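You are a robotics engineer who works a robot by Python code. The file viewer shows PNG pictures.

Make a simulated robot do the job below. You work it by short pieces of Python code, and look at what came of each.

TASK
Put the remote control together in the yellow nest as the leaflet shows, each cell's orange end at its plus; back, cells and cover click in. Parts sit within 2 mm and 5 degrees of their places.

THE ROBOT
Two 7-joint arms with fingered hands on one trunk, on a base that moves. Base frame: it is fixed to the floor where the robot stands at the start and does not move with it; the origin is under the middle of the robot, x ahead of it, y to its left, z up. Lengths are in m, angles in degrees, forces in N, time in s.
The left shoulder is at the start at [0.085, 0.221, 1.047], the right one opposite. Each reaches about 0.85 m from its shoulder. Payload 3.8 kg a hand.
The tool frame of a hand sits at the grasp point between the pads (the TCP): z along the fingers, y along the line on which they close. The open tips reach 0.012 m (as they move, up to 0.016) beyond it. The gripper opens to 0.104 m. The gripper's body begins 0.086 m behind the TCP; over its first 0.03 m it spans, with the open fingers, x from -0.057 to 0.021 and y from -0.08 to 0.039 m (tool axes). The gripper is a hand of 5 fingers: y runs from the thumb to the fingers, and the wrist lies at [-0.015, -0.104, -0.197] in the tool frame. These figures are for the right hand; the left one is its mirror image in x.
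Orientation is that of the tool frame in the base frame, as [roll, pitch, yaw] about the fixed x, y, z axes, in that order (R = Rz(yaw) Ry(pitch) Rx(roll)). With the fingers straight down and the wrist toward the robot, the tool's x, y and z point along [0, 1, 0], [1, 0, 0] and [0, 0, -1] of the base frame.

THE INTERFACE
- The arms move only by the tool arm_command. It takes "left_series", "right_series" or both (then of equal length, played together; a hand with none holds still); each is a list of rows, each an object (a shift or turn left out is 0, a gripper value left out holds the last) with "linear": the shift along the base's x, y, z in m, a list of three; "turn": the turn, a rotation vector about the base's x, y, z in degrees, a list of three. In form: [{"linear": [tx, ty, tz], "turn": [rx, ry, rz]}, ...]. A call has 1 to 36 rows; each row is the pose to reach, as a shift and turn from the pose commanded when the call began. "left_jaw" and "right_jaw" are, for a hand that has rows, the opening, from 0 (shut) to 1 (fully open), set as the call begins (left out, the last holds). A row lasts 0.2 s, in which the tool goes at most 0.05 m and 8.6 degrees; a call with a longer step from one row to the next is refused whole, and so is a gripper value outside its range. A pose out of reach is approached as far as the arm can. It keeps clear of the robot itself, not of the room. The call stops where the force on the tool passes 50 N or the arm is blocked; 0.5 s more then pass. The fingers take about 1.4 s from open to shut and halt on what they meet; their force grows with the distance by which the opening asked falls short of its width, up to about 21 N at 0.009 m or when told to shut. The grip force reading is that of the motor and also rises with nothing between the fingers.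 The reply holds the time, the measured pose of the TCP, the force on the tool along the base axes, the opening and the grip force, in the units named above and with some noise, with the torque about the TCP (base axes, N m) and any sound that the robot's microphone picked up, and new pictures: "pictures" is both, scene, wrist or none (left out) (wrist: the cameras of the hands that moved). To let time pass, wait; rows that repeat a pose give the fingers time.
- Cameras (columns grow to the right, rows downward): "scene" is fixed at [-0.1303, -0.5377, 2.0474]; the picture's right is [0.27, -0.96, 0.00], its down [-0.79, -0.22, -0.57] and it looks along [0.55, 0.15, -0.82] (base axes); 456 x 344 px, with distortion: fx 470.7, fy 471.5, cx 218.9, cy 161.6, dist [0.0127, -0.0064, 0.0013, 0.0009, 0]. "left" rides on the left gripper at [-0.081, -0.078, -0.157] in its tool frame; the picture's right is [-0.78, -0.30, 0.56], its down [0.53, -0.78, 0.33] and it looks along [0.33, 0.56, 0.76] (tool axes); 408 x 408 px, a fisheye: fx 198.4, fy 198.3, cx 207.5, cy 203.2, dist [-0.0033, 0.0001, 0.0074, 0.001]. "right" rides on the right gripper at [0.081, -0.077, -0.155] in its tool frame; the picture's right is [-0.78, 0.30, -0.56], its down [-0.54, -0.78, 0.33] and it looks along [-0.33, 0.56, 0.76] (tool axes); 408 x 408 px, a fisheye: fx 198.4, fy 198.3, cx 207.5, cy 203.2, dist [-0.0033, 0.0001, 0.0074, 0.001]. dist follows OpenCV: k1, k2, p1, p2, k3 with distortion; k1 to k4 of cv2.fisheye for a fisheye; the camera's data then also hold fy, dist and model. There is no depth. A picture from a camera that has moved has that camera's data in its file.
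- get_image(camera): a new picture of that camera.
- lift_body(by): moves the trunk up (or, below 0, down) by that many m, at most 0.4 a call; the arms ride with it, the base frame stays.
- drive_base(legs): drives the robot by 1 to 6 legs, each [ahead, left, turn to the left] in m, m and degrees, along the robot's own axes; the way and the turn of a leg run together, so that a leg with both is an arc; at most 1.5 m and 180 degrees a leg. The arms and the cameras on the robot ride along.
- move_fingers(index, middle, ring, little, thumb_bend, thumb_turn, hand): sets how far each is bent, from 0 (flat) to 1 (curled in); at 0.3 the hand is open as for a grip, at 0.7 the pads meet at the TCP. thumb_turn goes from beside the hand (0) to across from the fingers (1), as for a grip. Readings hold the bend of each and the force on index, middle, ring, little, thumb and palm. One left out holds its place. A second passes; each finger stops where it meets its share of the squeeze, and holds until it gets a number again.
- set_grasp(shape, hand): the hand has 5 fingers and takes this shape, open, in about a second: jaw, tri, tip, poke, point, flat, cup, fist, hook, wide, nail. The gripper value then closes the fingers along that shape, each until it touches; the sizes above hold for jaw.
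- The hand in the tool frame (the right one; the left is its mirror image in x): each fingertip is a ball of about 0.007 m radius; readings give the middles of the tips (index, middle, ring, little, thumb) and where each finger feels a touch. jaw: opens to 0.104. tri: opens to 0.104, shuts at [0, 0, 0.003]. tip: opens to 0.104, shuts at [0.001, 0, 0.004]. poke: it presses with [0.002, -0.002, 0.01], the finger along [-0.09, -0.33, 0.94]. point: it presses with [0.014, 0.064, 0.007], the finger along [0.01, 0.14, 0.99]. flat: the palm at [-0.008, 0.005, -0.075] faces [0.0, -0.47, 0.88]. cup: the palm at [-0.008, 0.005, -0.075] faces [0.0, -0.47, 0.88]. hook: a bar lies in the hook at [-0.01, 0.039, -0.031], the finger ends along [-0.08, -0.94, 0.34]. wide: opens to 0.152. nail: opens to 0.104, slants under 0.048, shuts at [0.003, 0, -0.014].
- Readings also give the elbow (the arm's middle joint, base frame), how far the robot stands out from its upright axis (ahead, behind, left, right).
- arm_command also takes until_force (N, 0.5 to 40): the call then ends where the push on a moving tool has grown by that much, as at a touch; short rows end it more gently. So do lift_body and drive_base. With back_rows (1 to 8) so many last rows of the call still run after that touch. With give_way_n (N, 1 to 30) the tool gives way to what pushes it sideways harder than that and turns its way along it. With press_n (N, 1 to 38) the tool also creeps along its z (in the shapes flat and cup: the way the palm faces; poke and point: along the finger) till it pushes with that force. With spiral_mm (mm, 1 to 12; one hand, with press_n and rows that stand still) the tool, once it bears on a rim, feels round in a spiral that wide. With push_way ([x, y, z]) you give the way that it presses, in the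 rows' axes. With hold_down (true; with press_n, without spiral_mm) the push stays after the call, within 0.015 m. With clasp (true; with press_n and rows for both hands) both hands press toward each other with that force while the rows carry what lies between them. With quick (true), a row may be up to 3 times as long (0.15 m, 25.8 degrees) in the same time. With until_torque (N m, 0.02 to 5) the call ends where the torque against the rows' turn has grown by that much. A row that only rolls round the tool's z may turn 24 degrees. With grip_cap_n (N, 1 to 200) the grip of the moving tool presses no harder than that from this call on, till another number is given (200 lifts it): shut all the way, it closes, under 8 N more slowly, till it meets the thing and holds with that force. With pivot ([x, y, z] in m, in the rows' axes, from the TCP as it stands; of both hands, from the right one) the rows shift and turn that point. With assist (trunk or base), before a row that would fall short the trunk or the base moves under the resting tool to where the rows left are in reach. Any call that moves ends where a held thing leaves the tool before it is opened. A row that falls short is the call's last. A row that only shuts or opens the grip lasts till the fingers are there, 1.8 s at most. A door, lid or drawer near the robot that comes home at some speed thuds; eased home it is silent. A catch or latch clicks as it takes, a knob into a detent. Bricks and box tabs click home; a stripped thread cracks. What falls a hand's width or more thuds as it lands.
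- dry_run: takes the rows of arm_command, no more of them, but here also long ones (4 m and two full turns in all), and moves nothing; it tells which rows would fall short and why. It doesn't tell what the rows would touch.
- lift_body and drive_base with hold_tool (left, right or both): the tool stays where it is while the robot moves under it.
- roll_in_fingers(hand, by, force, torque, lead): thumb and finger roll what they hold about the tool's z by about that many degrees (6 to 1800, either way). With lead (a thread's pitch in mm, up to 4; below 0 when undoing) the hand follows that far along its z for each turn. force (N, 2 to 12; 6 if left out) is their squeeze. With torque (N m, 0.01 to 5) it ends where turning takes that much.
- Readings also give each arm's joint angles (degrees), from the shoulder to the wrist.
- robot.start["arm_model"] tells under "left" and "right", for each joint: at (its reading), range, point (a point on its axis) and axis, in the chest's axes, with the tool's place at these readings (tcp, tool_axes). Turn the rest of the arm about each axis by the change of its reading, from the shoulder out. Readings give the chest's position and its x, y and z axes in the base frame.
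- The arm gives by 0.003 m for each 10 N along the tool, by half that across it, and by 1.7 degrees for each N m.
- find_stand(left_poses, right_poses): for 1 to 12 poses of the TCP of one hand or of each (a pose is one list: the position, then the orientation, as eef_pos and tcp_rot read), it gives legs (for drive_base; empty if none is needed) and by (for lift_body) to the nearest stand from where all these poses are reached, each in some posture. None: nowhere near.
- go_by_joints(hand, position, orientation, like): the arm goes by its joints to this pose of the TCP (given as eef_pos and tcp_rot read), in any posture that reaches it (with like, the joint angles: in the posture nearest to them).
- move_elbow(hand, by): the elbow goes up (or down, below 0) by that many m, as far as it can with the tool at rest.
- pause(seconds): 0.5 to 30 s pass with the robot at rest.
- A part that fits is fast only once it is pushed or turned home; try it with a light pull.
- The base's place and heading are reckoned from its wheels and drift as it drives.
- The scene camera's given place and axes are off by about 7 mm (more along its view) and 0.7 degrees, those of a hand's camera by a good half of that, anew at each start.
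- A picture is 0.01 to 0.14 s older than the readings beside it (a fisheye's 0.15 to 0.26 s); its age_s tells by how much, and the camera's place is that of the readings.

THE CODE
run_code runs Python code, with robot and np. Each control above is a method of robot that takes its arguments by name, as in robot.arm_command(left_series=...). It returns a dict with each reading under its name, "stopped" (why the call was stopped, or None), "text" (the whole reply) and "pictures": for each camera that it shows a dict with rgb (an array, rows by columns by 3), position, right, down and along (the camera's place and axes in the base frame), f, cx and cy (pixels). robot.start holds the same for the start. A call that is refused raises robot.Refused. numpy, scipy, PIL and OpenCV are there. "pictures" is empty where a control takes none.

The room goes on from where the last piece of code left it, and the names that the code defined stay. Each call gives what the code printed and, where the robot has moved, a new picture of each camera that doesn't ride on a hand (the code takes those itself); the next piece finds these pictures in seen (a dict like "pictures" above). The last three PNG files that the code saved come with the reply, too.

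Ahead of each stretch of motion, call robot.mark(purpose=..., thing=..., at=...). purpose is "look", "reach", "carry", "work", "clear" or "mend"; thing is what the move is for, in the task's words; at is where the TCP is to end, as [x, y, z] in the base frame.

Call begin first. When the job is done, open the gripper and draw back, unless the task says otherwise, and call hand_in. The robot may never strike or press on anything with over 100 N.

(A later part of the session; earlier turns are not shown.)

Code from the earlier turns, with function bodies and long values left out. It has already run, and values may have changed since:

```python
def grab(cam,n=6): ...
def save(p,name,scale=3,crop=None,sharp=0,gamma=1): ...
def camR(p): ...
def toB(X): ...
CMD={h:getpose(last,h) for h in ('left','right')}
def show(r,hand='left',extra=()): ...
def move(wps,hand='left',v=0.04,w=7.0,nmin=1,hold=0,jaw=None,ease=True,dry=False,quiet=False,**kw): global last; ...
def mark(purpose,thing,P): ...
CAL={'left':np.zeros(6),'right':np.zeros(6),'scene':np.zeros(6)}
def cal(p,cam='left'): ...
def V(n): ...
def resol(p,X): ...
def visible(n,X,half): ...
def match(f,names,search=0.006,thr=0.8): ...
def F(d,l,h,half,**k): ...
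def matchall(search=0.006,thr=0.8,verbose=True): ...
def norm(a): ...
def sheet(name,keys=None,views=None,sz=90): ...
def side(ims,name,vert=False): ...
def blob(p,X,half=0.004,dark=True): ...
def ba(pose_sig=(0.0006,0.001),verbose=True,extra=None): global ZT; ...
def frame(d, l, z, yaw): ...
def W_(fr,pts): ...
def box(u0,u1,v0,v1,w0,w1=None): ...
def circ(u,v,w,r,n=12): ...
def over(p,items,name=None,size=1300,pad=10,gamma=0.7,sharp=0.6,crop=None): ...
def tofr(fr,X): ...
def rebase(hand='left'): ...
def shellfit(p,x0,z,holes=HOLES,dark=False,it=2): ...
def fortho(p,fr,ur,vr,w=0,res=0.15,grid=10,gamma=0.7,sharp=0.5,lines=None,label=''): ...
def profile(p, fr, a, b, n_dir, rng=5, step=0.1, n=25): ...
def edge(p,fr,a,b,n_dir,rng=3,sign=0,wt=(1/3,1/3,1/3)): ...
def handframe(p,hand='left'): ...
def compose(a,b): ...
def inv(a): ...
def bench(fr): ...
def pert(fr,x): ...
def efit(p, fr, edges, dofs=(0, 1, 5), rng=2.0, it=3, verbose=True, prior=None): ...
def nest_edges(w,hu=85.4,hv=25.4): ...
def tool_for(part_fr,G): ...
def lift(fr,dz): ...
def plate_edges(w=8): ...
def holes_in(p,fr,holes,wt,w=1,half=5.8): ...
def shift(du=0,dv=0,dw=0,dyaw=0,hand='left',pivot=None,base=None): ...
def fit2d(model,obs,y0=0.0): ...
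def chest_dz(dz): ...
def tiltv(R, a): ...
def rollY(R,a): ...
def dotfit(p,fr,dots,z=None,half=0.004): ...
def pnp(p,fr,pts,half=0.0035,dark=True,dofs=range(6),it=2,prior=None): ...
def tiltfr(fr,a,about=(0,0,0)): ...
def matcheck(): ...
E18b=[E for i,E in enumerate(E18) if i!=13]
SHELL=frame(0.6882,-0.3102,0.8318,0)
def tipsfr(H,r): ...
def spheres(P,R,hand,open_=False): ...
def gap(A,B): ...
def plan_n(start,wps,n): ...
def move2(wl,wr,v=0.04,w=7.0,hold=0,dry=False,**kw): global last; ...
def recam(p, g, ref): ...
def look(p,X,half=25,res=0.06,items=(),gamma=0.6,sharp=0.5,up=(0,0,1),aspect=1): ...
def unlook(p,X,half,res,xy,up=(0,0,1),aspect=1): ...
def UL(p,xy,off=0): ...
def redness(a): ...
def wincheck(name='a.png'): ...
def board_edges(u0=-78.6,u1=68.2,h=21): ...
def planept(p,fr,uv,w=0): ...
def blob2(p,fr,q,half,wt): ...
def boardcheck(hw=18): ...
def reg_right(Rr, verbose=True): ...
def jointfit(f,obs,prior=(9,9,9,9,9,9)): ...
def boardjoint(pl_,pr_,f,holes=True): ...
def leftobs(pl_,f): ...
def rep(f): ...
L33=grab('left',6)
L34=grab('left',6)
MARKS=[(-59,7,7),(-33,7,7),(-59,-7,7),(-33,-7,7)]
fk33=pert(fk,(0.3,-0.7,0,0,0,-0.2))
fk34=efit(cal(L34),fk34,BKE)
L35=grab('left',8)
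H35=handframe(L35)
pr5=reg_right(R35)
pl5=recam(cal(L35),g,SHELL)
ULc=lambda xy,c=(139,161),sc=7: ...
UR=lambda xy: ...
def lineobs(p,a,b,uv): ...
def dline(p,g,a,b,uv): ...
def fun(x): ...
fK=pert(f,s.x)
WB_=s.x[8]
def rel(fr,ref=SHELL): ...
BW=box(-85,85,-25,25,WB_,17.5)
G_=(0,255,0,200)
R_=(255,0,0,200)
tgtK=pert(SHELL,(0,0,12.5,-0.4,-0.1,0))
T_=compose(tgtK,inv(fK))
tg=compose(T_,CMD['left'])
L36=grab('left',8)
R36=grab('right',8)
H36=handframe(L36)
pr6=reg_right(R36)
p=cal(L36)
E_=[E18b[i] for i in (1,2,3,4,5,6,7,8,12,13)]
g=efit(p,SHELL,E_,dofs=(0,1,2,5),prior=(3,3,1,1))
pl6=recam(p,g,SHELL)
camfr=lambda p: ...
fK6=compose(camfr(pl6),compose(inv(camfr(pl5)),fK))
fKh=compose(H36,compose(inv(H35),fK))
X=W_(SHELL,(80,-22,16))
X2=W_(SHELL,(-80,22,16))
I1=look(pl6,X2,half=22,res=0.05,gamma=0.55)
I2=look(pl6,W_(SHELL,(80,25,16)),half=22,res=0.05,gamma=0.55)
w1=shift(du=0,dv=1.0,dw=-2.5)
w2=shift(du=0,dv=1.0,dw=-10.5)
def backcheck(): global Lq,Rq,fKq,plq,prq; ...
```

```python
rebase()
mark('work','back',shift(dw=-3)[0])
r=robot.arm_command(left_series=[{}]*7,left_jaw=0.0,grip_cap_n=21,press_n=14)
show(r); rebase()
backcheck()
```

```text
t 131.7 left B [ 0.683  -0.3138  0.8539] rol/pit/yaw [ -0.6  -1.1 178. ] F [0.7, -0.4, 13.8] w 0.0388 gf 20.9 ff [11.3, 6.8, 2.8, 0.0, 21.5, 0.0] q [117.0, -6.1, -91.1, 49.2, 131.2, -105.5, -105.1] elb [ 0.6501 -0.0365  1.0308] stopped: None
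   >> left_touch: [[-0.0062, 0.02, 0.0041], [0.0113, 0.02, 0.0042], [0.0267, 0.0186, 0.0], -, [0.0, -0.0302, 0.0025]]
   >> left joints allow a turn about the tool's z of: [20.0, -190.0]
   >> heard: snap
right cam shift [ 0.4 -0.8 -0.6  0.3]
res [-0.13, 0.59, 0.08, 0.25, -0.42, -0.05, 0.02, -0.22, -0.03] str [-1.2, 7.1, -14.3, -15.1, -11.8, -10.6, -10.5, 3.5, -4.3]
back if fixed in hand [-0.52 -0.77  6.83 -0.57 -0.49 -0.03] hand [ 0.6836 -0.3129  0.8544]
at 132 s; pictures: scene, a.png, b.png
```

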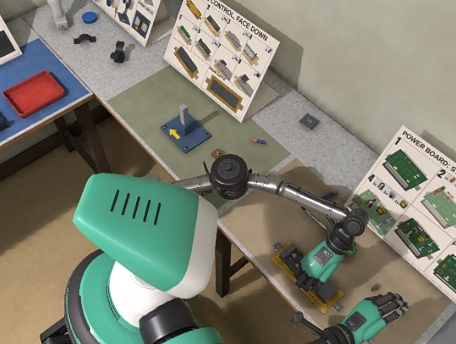

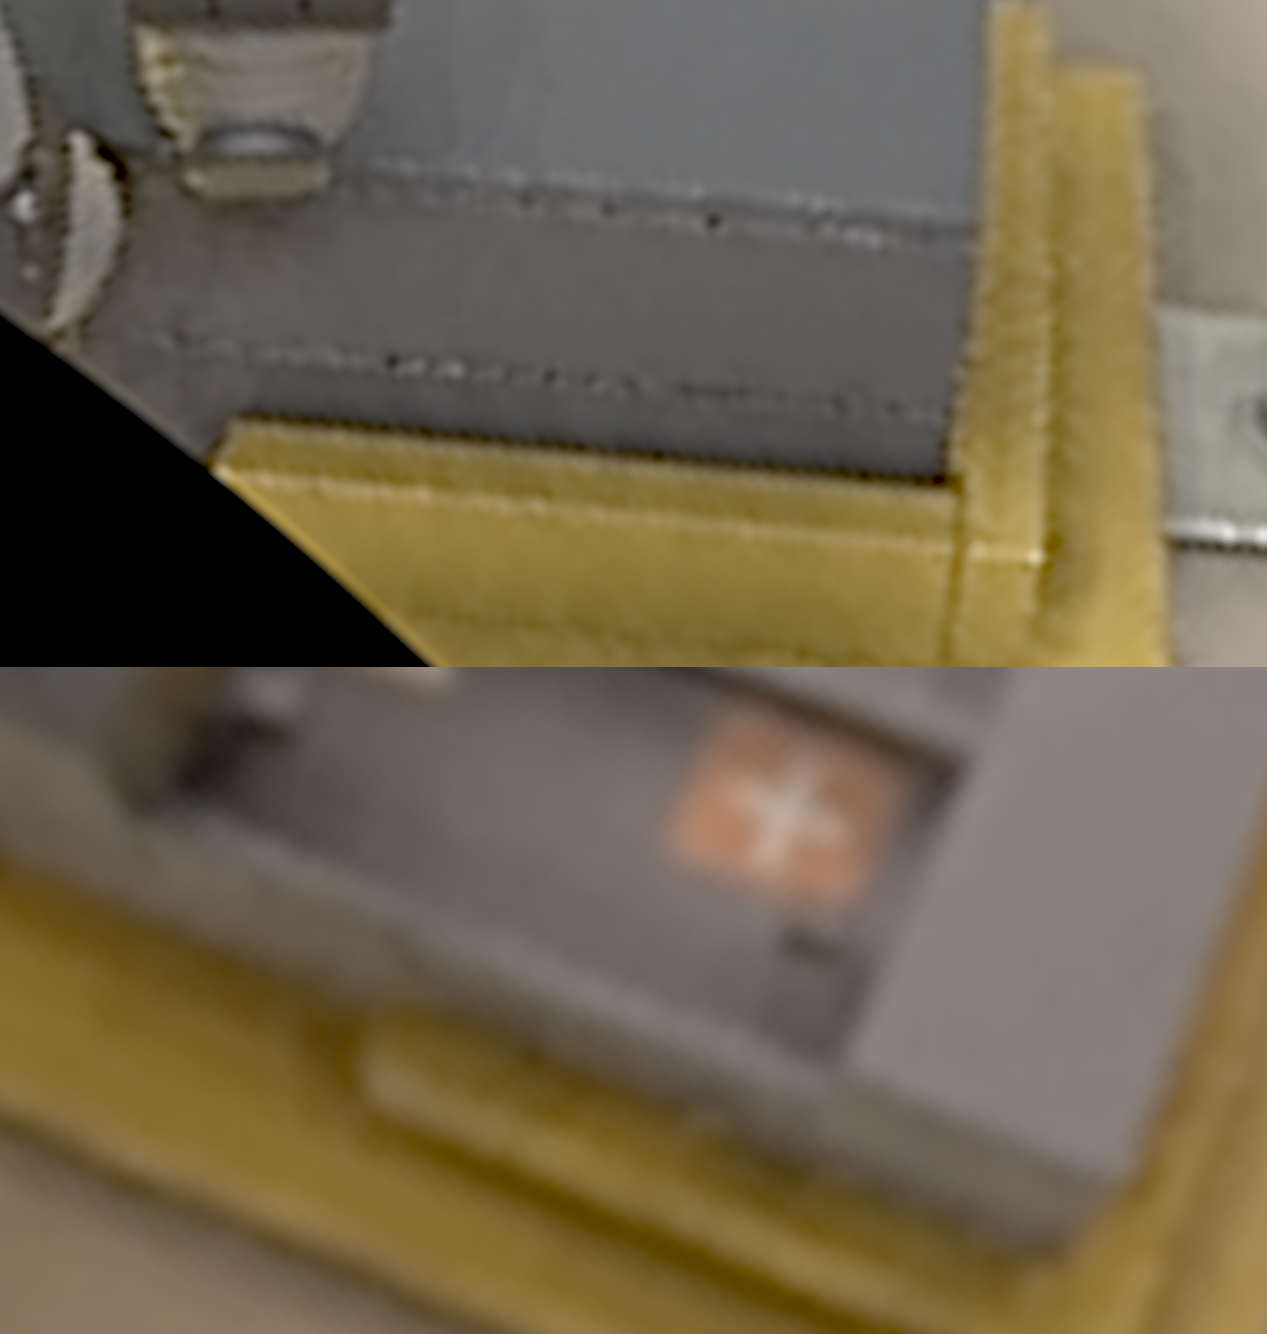

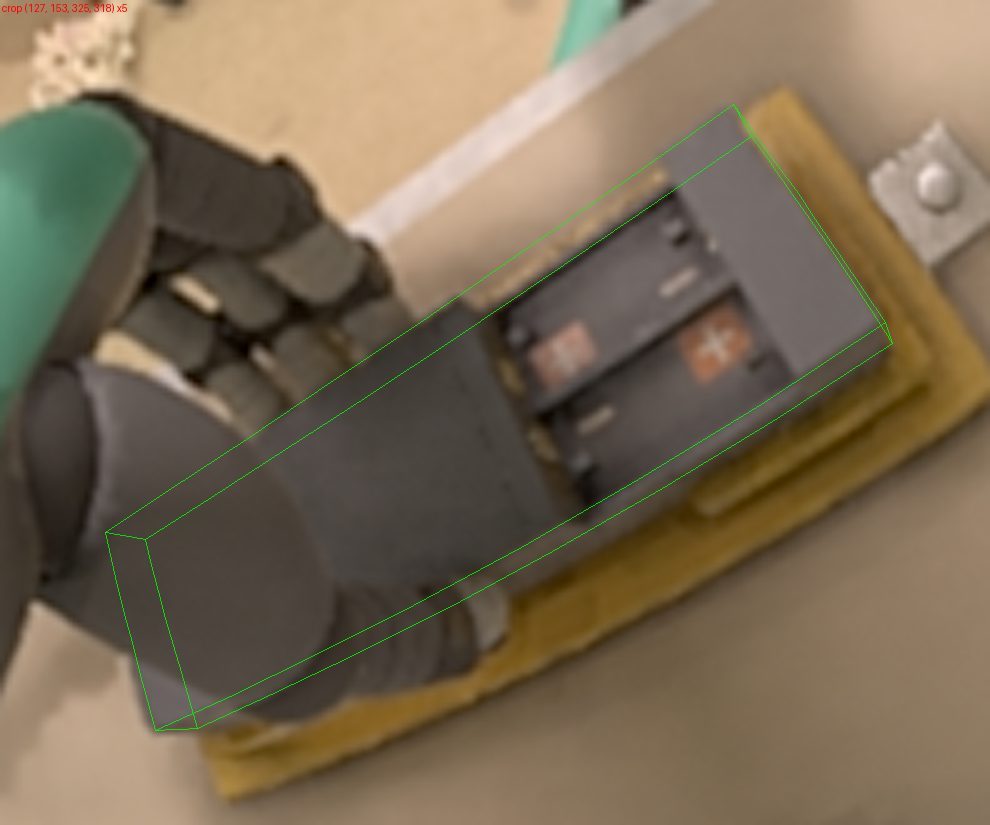

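```python
Pseat=rebase(); seat=CMD['left']
mark('work','back',shift(dw=3)[0])
r=move([shift(dw=3.0)],v=0.0015,nmin=2,hold=1,ease=False)
backcheck()
```

```text
t 132.6 left B [ 0.6832 -0.3138  0.8543] rol/pit/yaw [ -0.7  -1.1 177.9] F [-1.5, 1.6, 7.7] w 0.039 gf 21.0 ff [12.1, 6.9, 3.0, 0.0, 20.4, 0.0] q [117.0, -6.1, -91.0, 49.3, 131.2, -105.6, -105.0] elb [ 0.6496 -0.0333  1.0295] stopped: None
   >> left_touch: [[-0.0054, 0.0197, 0.0041], [0.0105, 0.0197, 0.0043], [0.0273, 0.0196, 0.0005], -, [0.0002, -0.0303, 0.0026]]
   >> left joints allow a turn about the tool's z of: [20.0, -180.0]
right cam shift [ 0.7 -0.9 -0.8  0.4]
res [-0.06, 0.67, 0.04, 0.33, -0.43, -0.05, 0.03, -0.56, -0.06] str [-0.7, 7.9, -14.5, -15.8, -12.0, -11.1, -11.2, 1.9, -5.0]
back if fixed in hand [-0.48 -0.57  7.21 -0.59 -0.42 -0.01] hand [ 0.6834 -0.3124  0.8549]
at 133 s; pictures: scene, a.png, b.png
```

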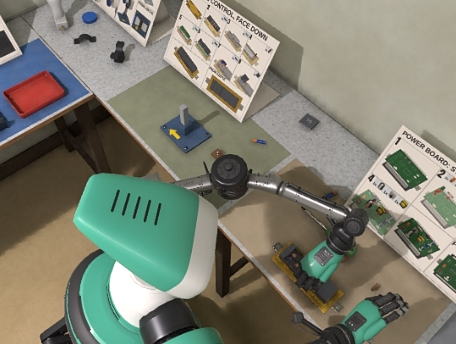

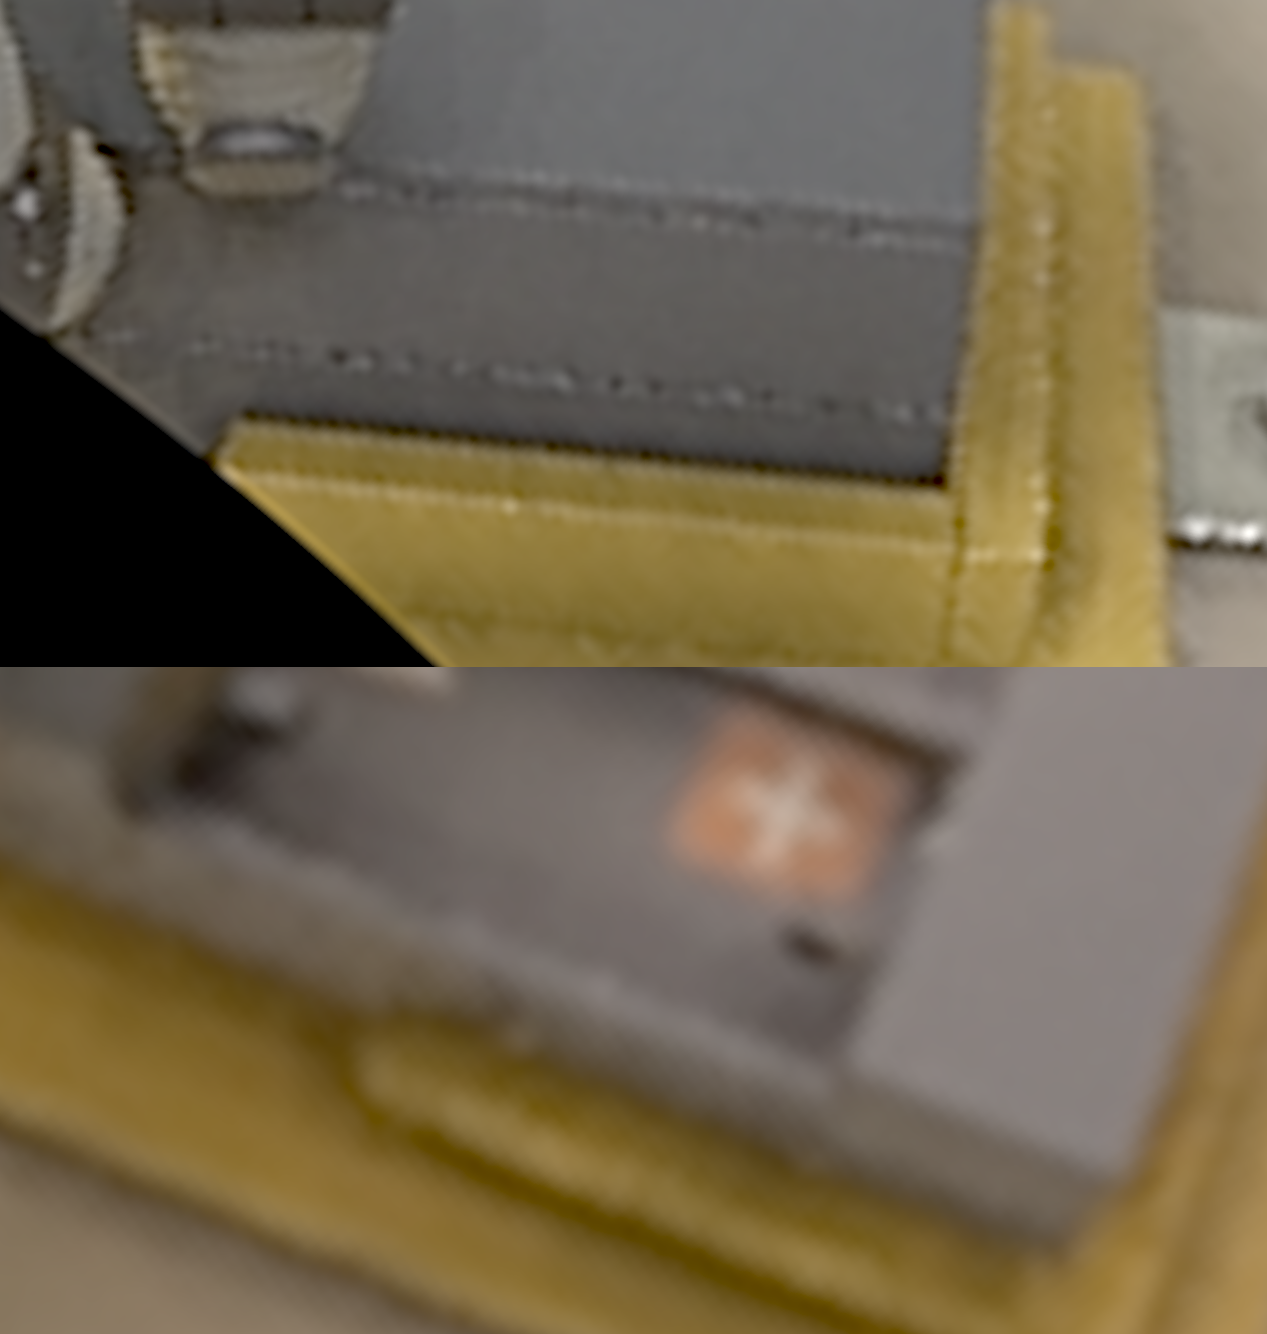

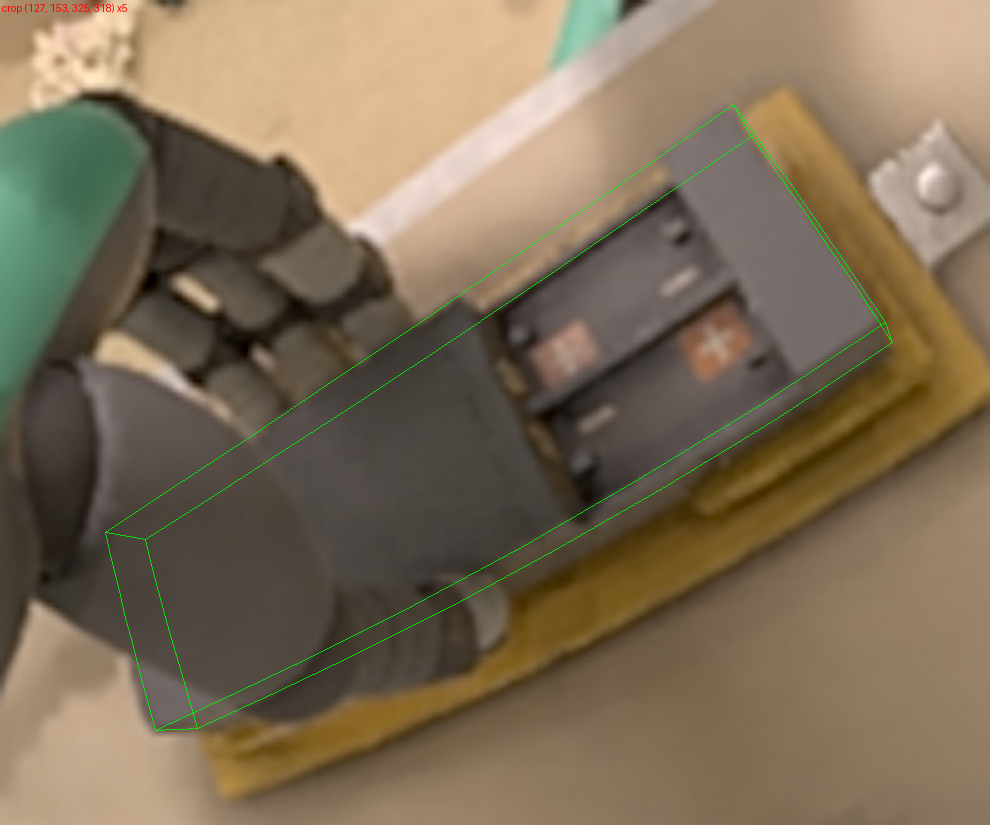

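```python
mark('work','back',shift(dw=0,base=lift(seat,0.003))[0])
r=move([shift(dw=6.0)],v=0.003,nmin=2,hold=1,ease=False)
backcheck()
```

```text
t 133.6 left B [ 0.684  -0.313   0.8567] rol/pit/yaw [ -0.7  -1.2 177.8] F [-1.2, 1.9, -2.0] w 0.0385 gf 20.9 ff [11.4, 6.7, 3.1, 0.0, 19.4, 0.0] q [117.2, -6.1, -90.7, 49.4, 131.1, -105.9, -104.7] elb [ 0.6529 -0.0331  1.0319] stopped: None
   >> left_touch: [[-0.0061, 0.0216, 0.0044], [0.0115, 0.0188, 0.0041], [0.0272, 0.0189, -0.0004], -, [-0.0002, -0.0301, 0.0027]]
   >> left joints allow a turn about the tool's z of: [20.0, -180.0]
right cam shift [ 1.3 -0.7 -0.8  1. ]
res [-0.04, 0.56, 0.06, 0.25, -0.44, -0.05, 0.03, -0.64, -0.06] str [-1.6, 8.0, -14.1, -15.5, -12.2, -10.7, -10.5, 4.6, -4.2]
back if fixed in hand [-0.17 -0.45  8.84 -0.5  -0.17 -0.01] hand [ 0.6844 -0.3124  0.8581]
at 134 s; pictures: scene, a.png, b.png
```

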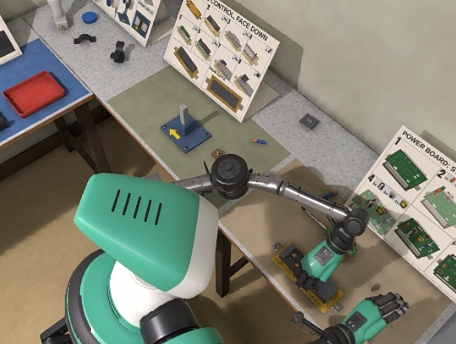

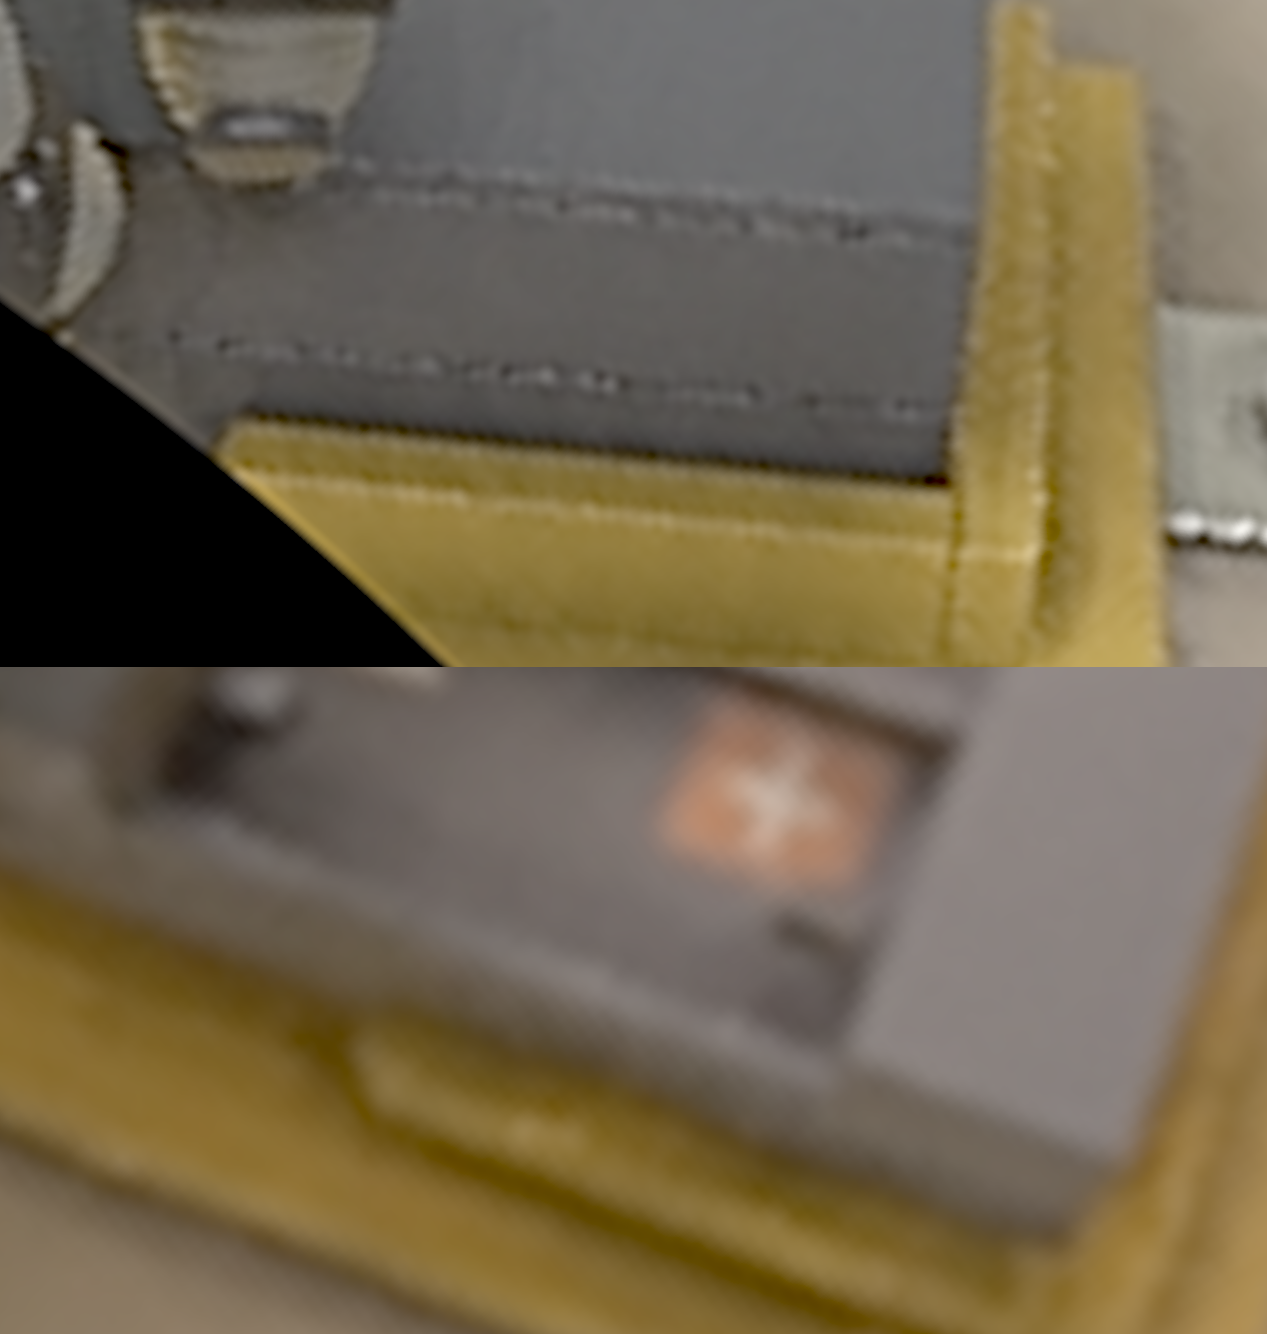

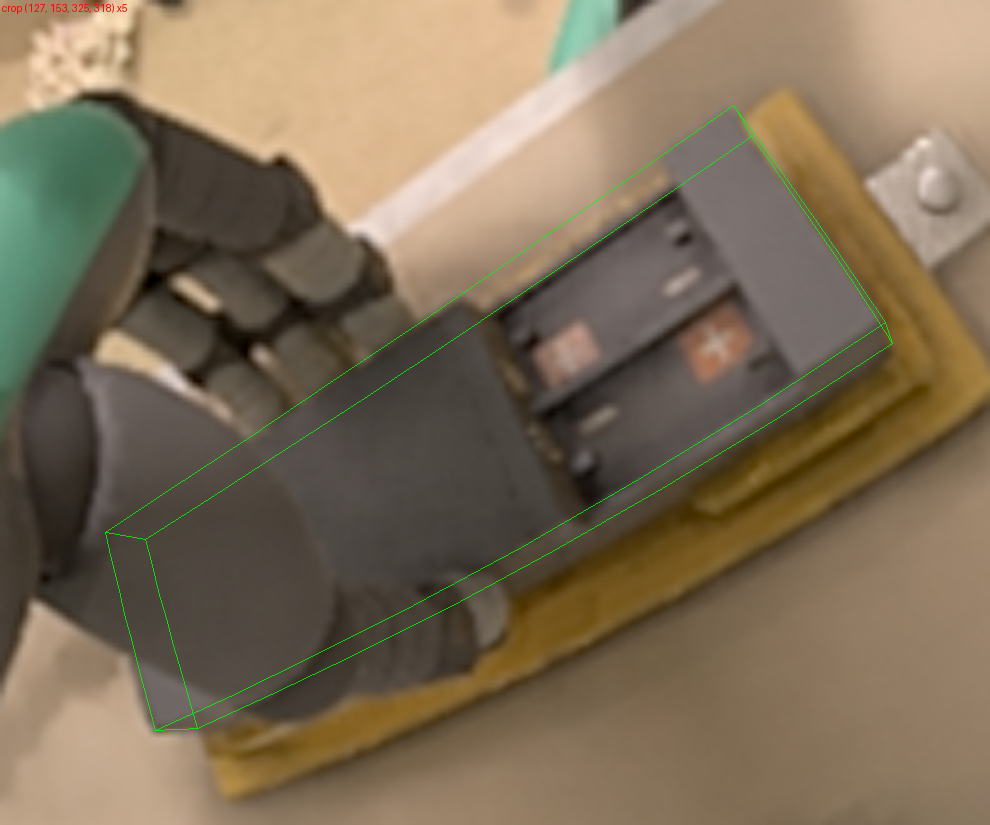

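```python
mark('work','back',seat[0])
r=move([shift(dw=-5.0)],v=0.003,nmin=2,hold=0,ease=False)
mark('clear','back',lift(seat,0.05)[0])
r=robot.arm_command(left_series=[{'linear':[0,0,0.001]},{'linear':[0,0,0.002]}],left_jaw=0.68); show(r); rebase()
backcheck()
over(plq,[(pert(SHELL,(0,0,6.5,0,0,0)),BW,G_)],'b.png',pad=20,size=1200)
```

```text
t 134.1 left B [ 0.684  -0.3135  0.855 ] rol/pit/yaw [ -0.8  -1.1 178. ] F [0.0, 0.3, 4.7] w 0.0385 gf 21.0 ff [11.1, 6.5, 2.7, 0.1, 20.5, 0.0] q [116.9, -6.1, -90.7, 49.4, 130.9, -105.7, -104.8] elb [ 0.6486 -0.0339  1.0288] stopped: None
   >> left_touch: [[-0.0062, 0.0206, 0.0035], [0.011, 0.02, 0.0043], [0.027, 0.019, -0.0003], -, [0.0001, -0.0296, 0.0034]]
   >> left joints allow a turn about the tool's z of: [20.0, -180.0]
t 135.0 left B [ 0.6852 -0.3125  0.8543] rol/pit/yaw [ -0.8  -1.2 178. ] F [0.5, 0.5, 0.4] w 0.0475 gf 0.1 ff [0.1, 0.1, 0.0, 0.0, 0.0, 0.0] q [116.9, -6.2, -90.6, 49.2, 130.7, -105.7, -104.8] elb [ 0.6492 -0.0369  1.0322] stopped: None
   >> left joints allow a turn about the tool's z of: [20.0, -180.0]
right cam shift [ 1.2 -0.7 -0.8  0.7]
res [-0.37, 0.85, -0.06, 0.12, -0.34, 0.03, -0.1, 1.01, 0.11] str [-1.4, 6.8, -13.5, -15.6, -11.3, -9.4, -10.5, 3.8, -4.5]
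back if fixed in hand [-0.03  0.52  7.11 -0.44 -0.31 -0.04] hand [ 0.6839 -0.3127  0.8553]
at 135 s; pictures: scene, a.png, b.png
```

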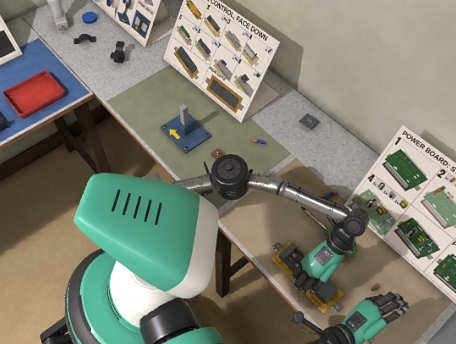

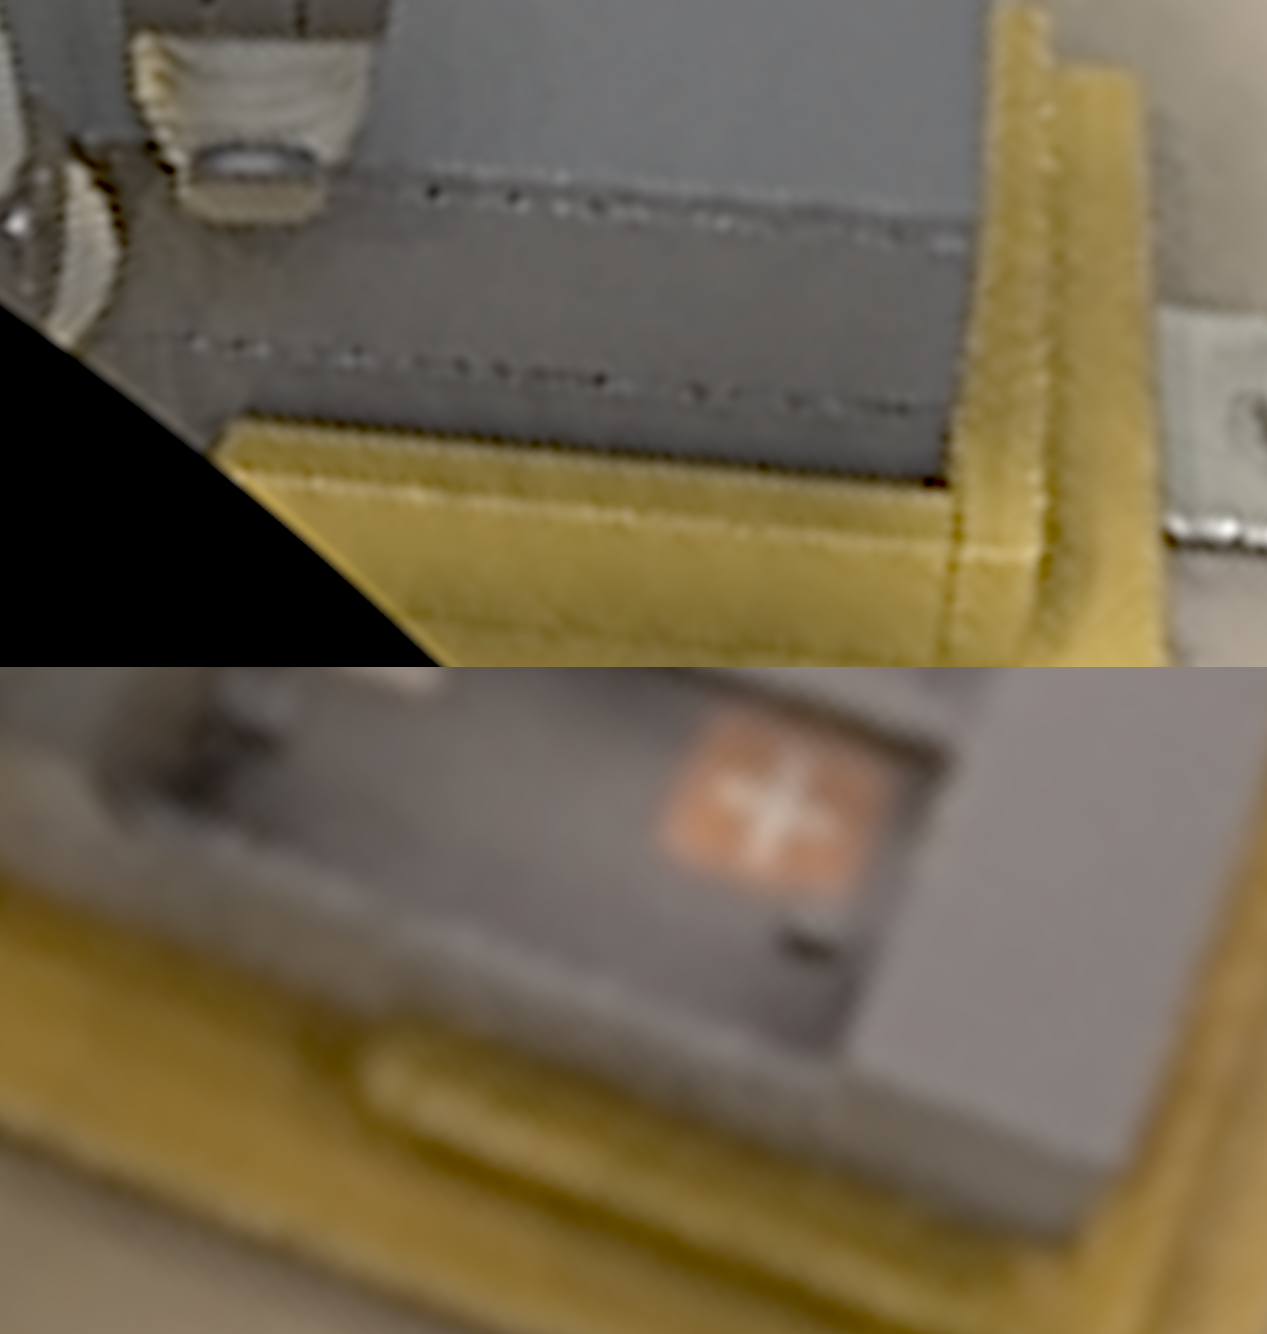

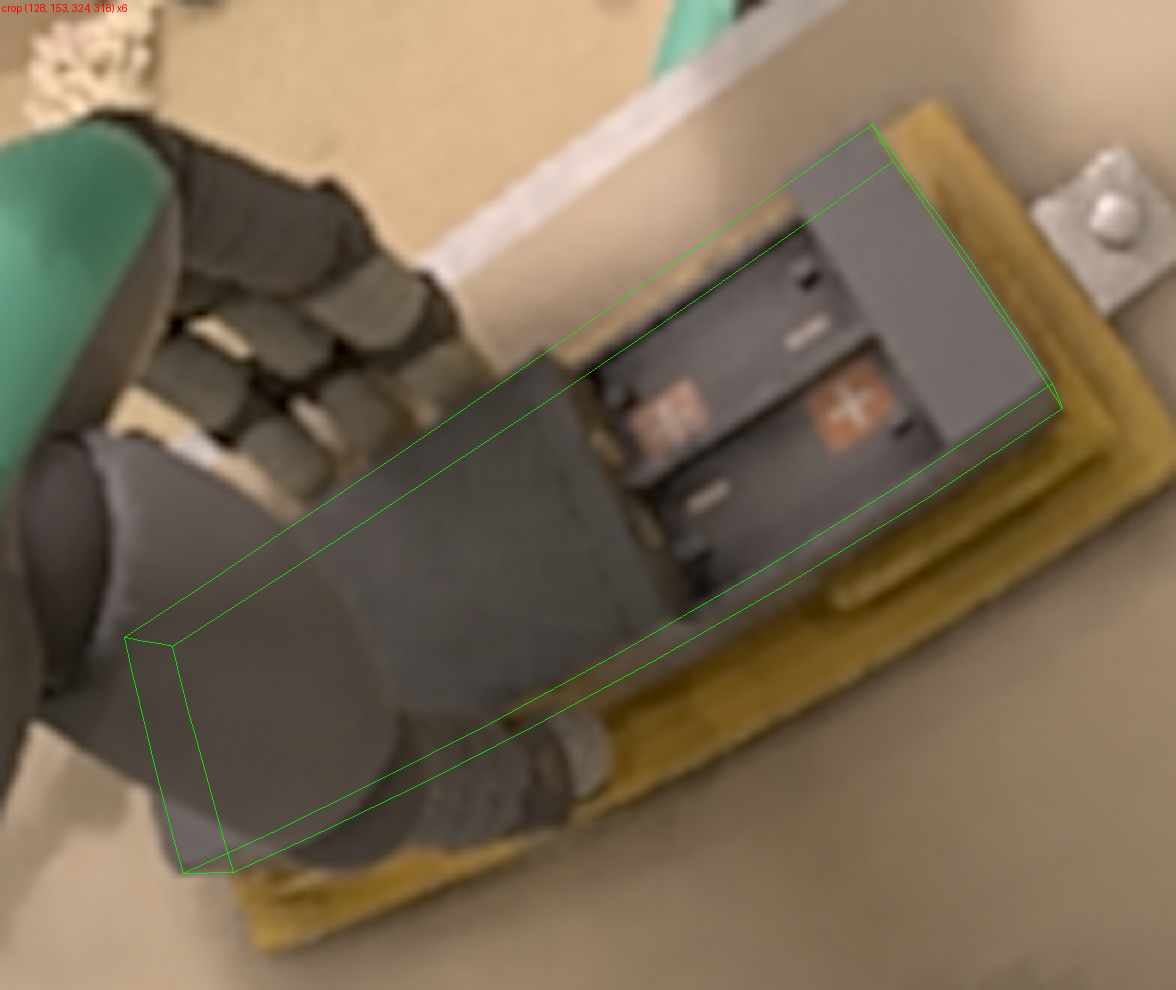

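```python
BACK=pert(SHELL,(0,0,6.5,0,0,0))
plB=dict(plq)
ims=[]
for nm,p,f in (('now',plq,BACK),('L33',cal(L33),fk33),('L34',cal(L34),fk34)):
    print(nm,'cam',tofr(f,np.array(p['position'])).round(0))
    ims.append(fortho(p,f,(-88,-5),(-32,32),w=7.5,res=0.135,grid=5,label=nm,gamma=0.6))
side(ims,'a.png')
ims=[look(p,W_(f,(-45,0,10)),half=40,res=0.13,gamma=0.55) for p,f in ((plq,BACK),(cal(L33),fk33),(cal(L34),fk34))]
side(ims,'b.png')
print(MARKS)
```

```text
now cam [-76.  72. 176.]
L33 cam [-81.  76. 175.]
L34 cam [-76.  78. 175.]
[(-59, 7, 7), (-33, 7, 7), (-59, -7, 7), (-33, -7, 7)]
at 135 s; pictures: a.png, b.png
```

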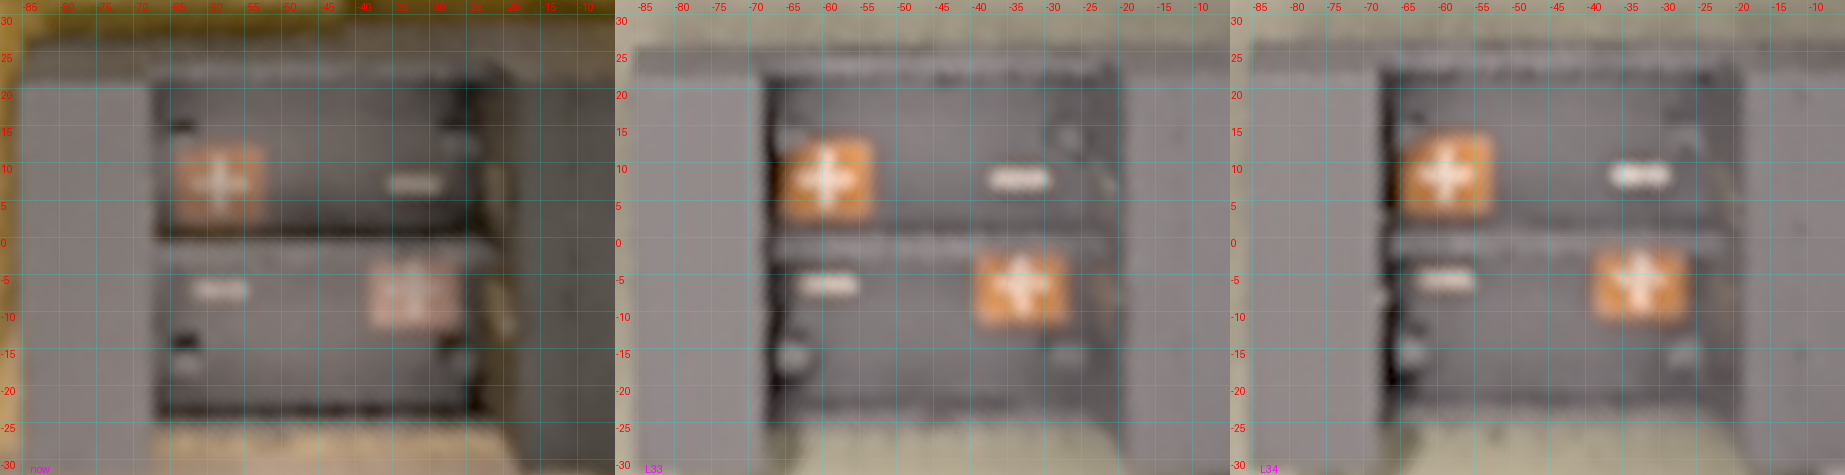

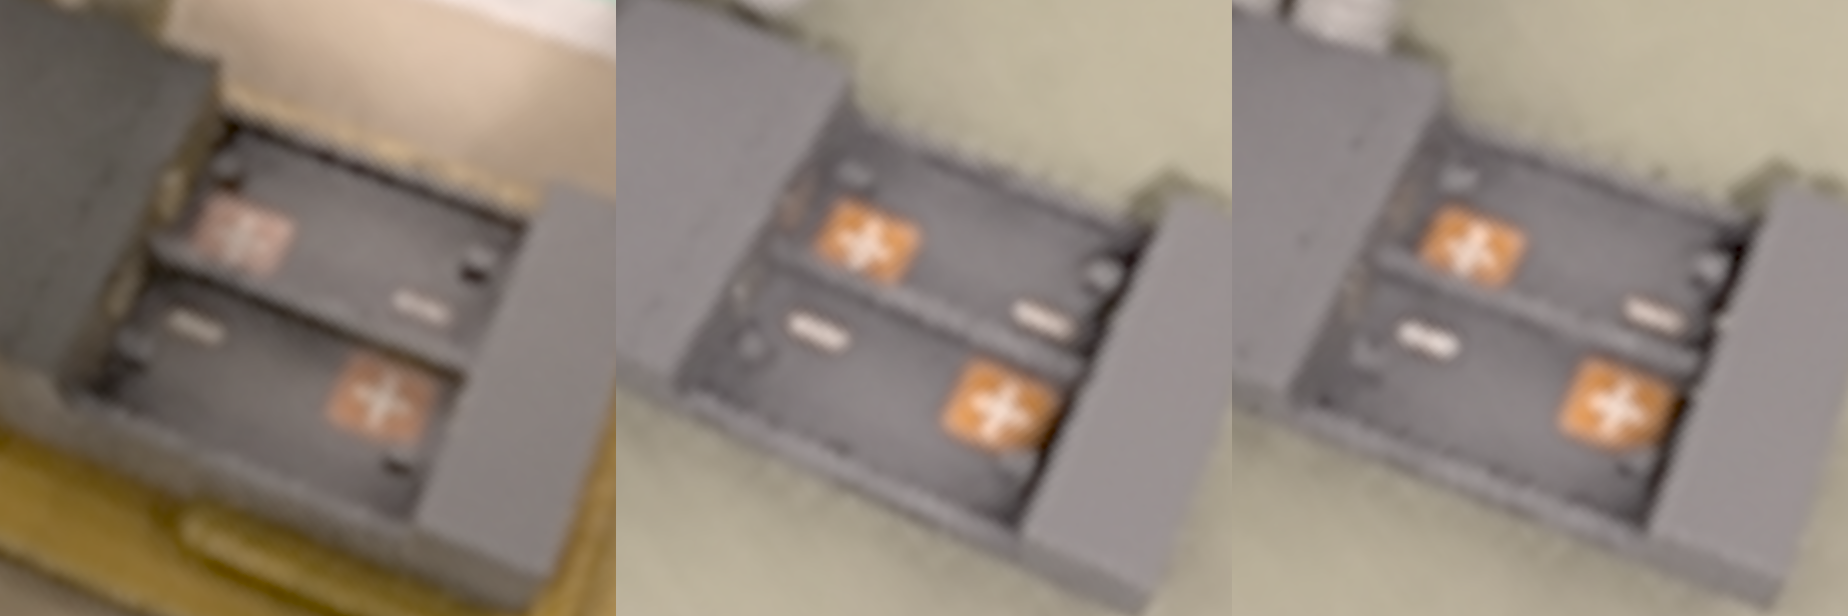

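```python
Sp=grab('scene',8)
save(Sp,'s.png',8,crop=(300,110,456,260),gamma=0.8,sharp=0.5)
print(CAL.keys())
```

```text
dict_keys(['left', 'right', 'scene'])
at 135 s; pictures: s.png
```

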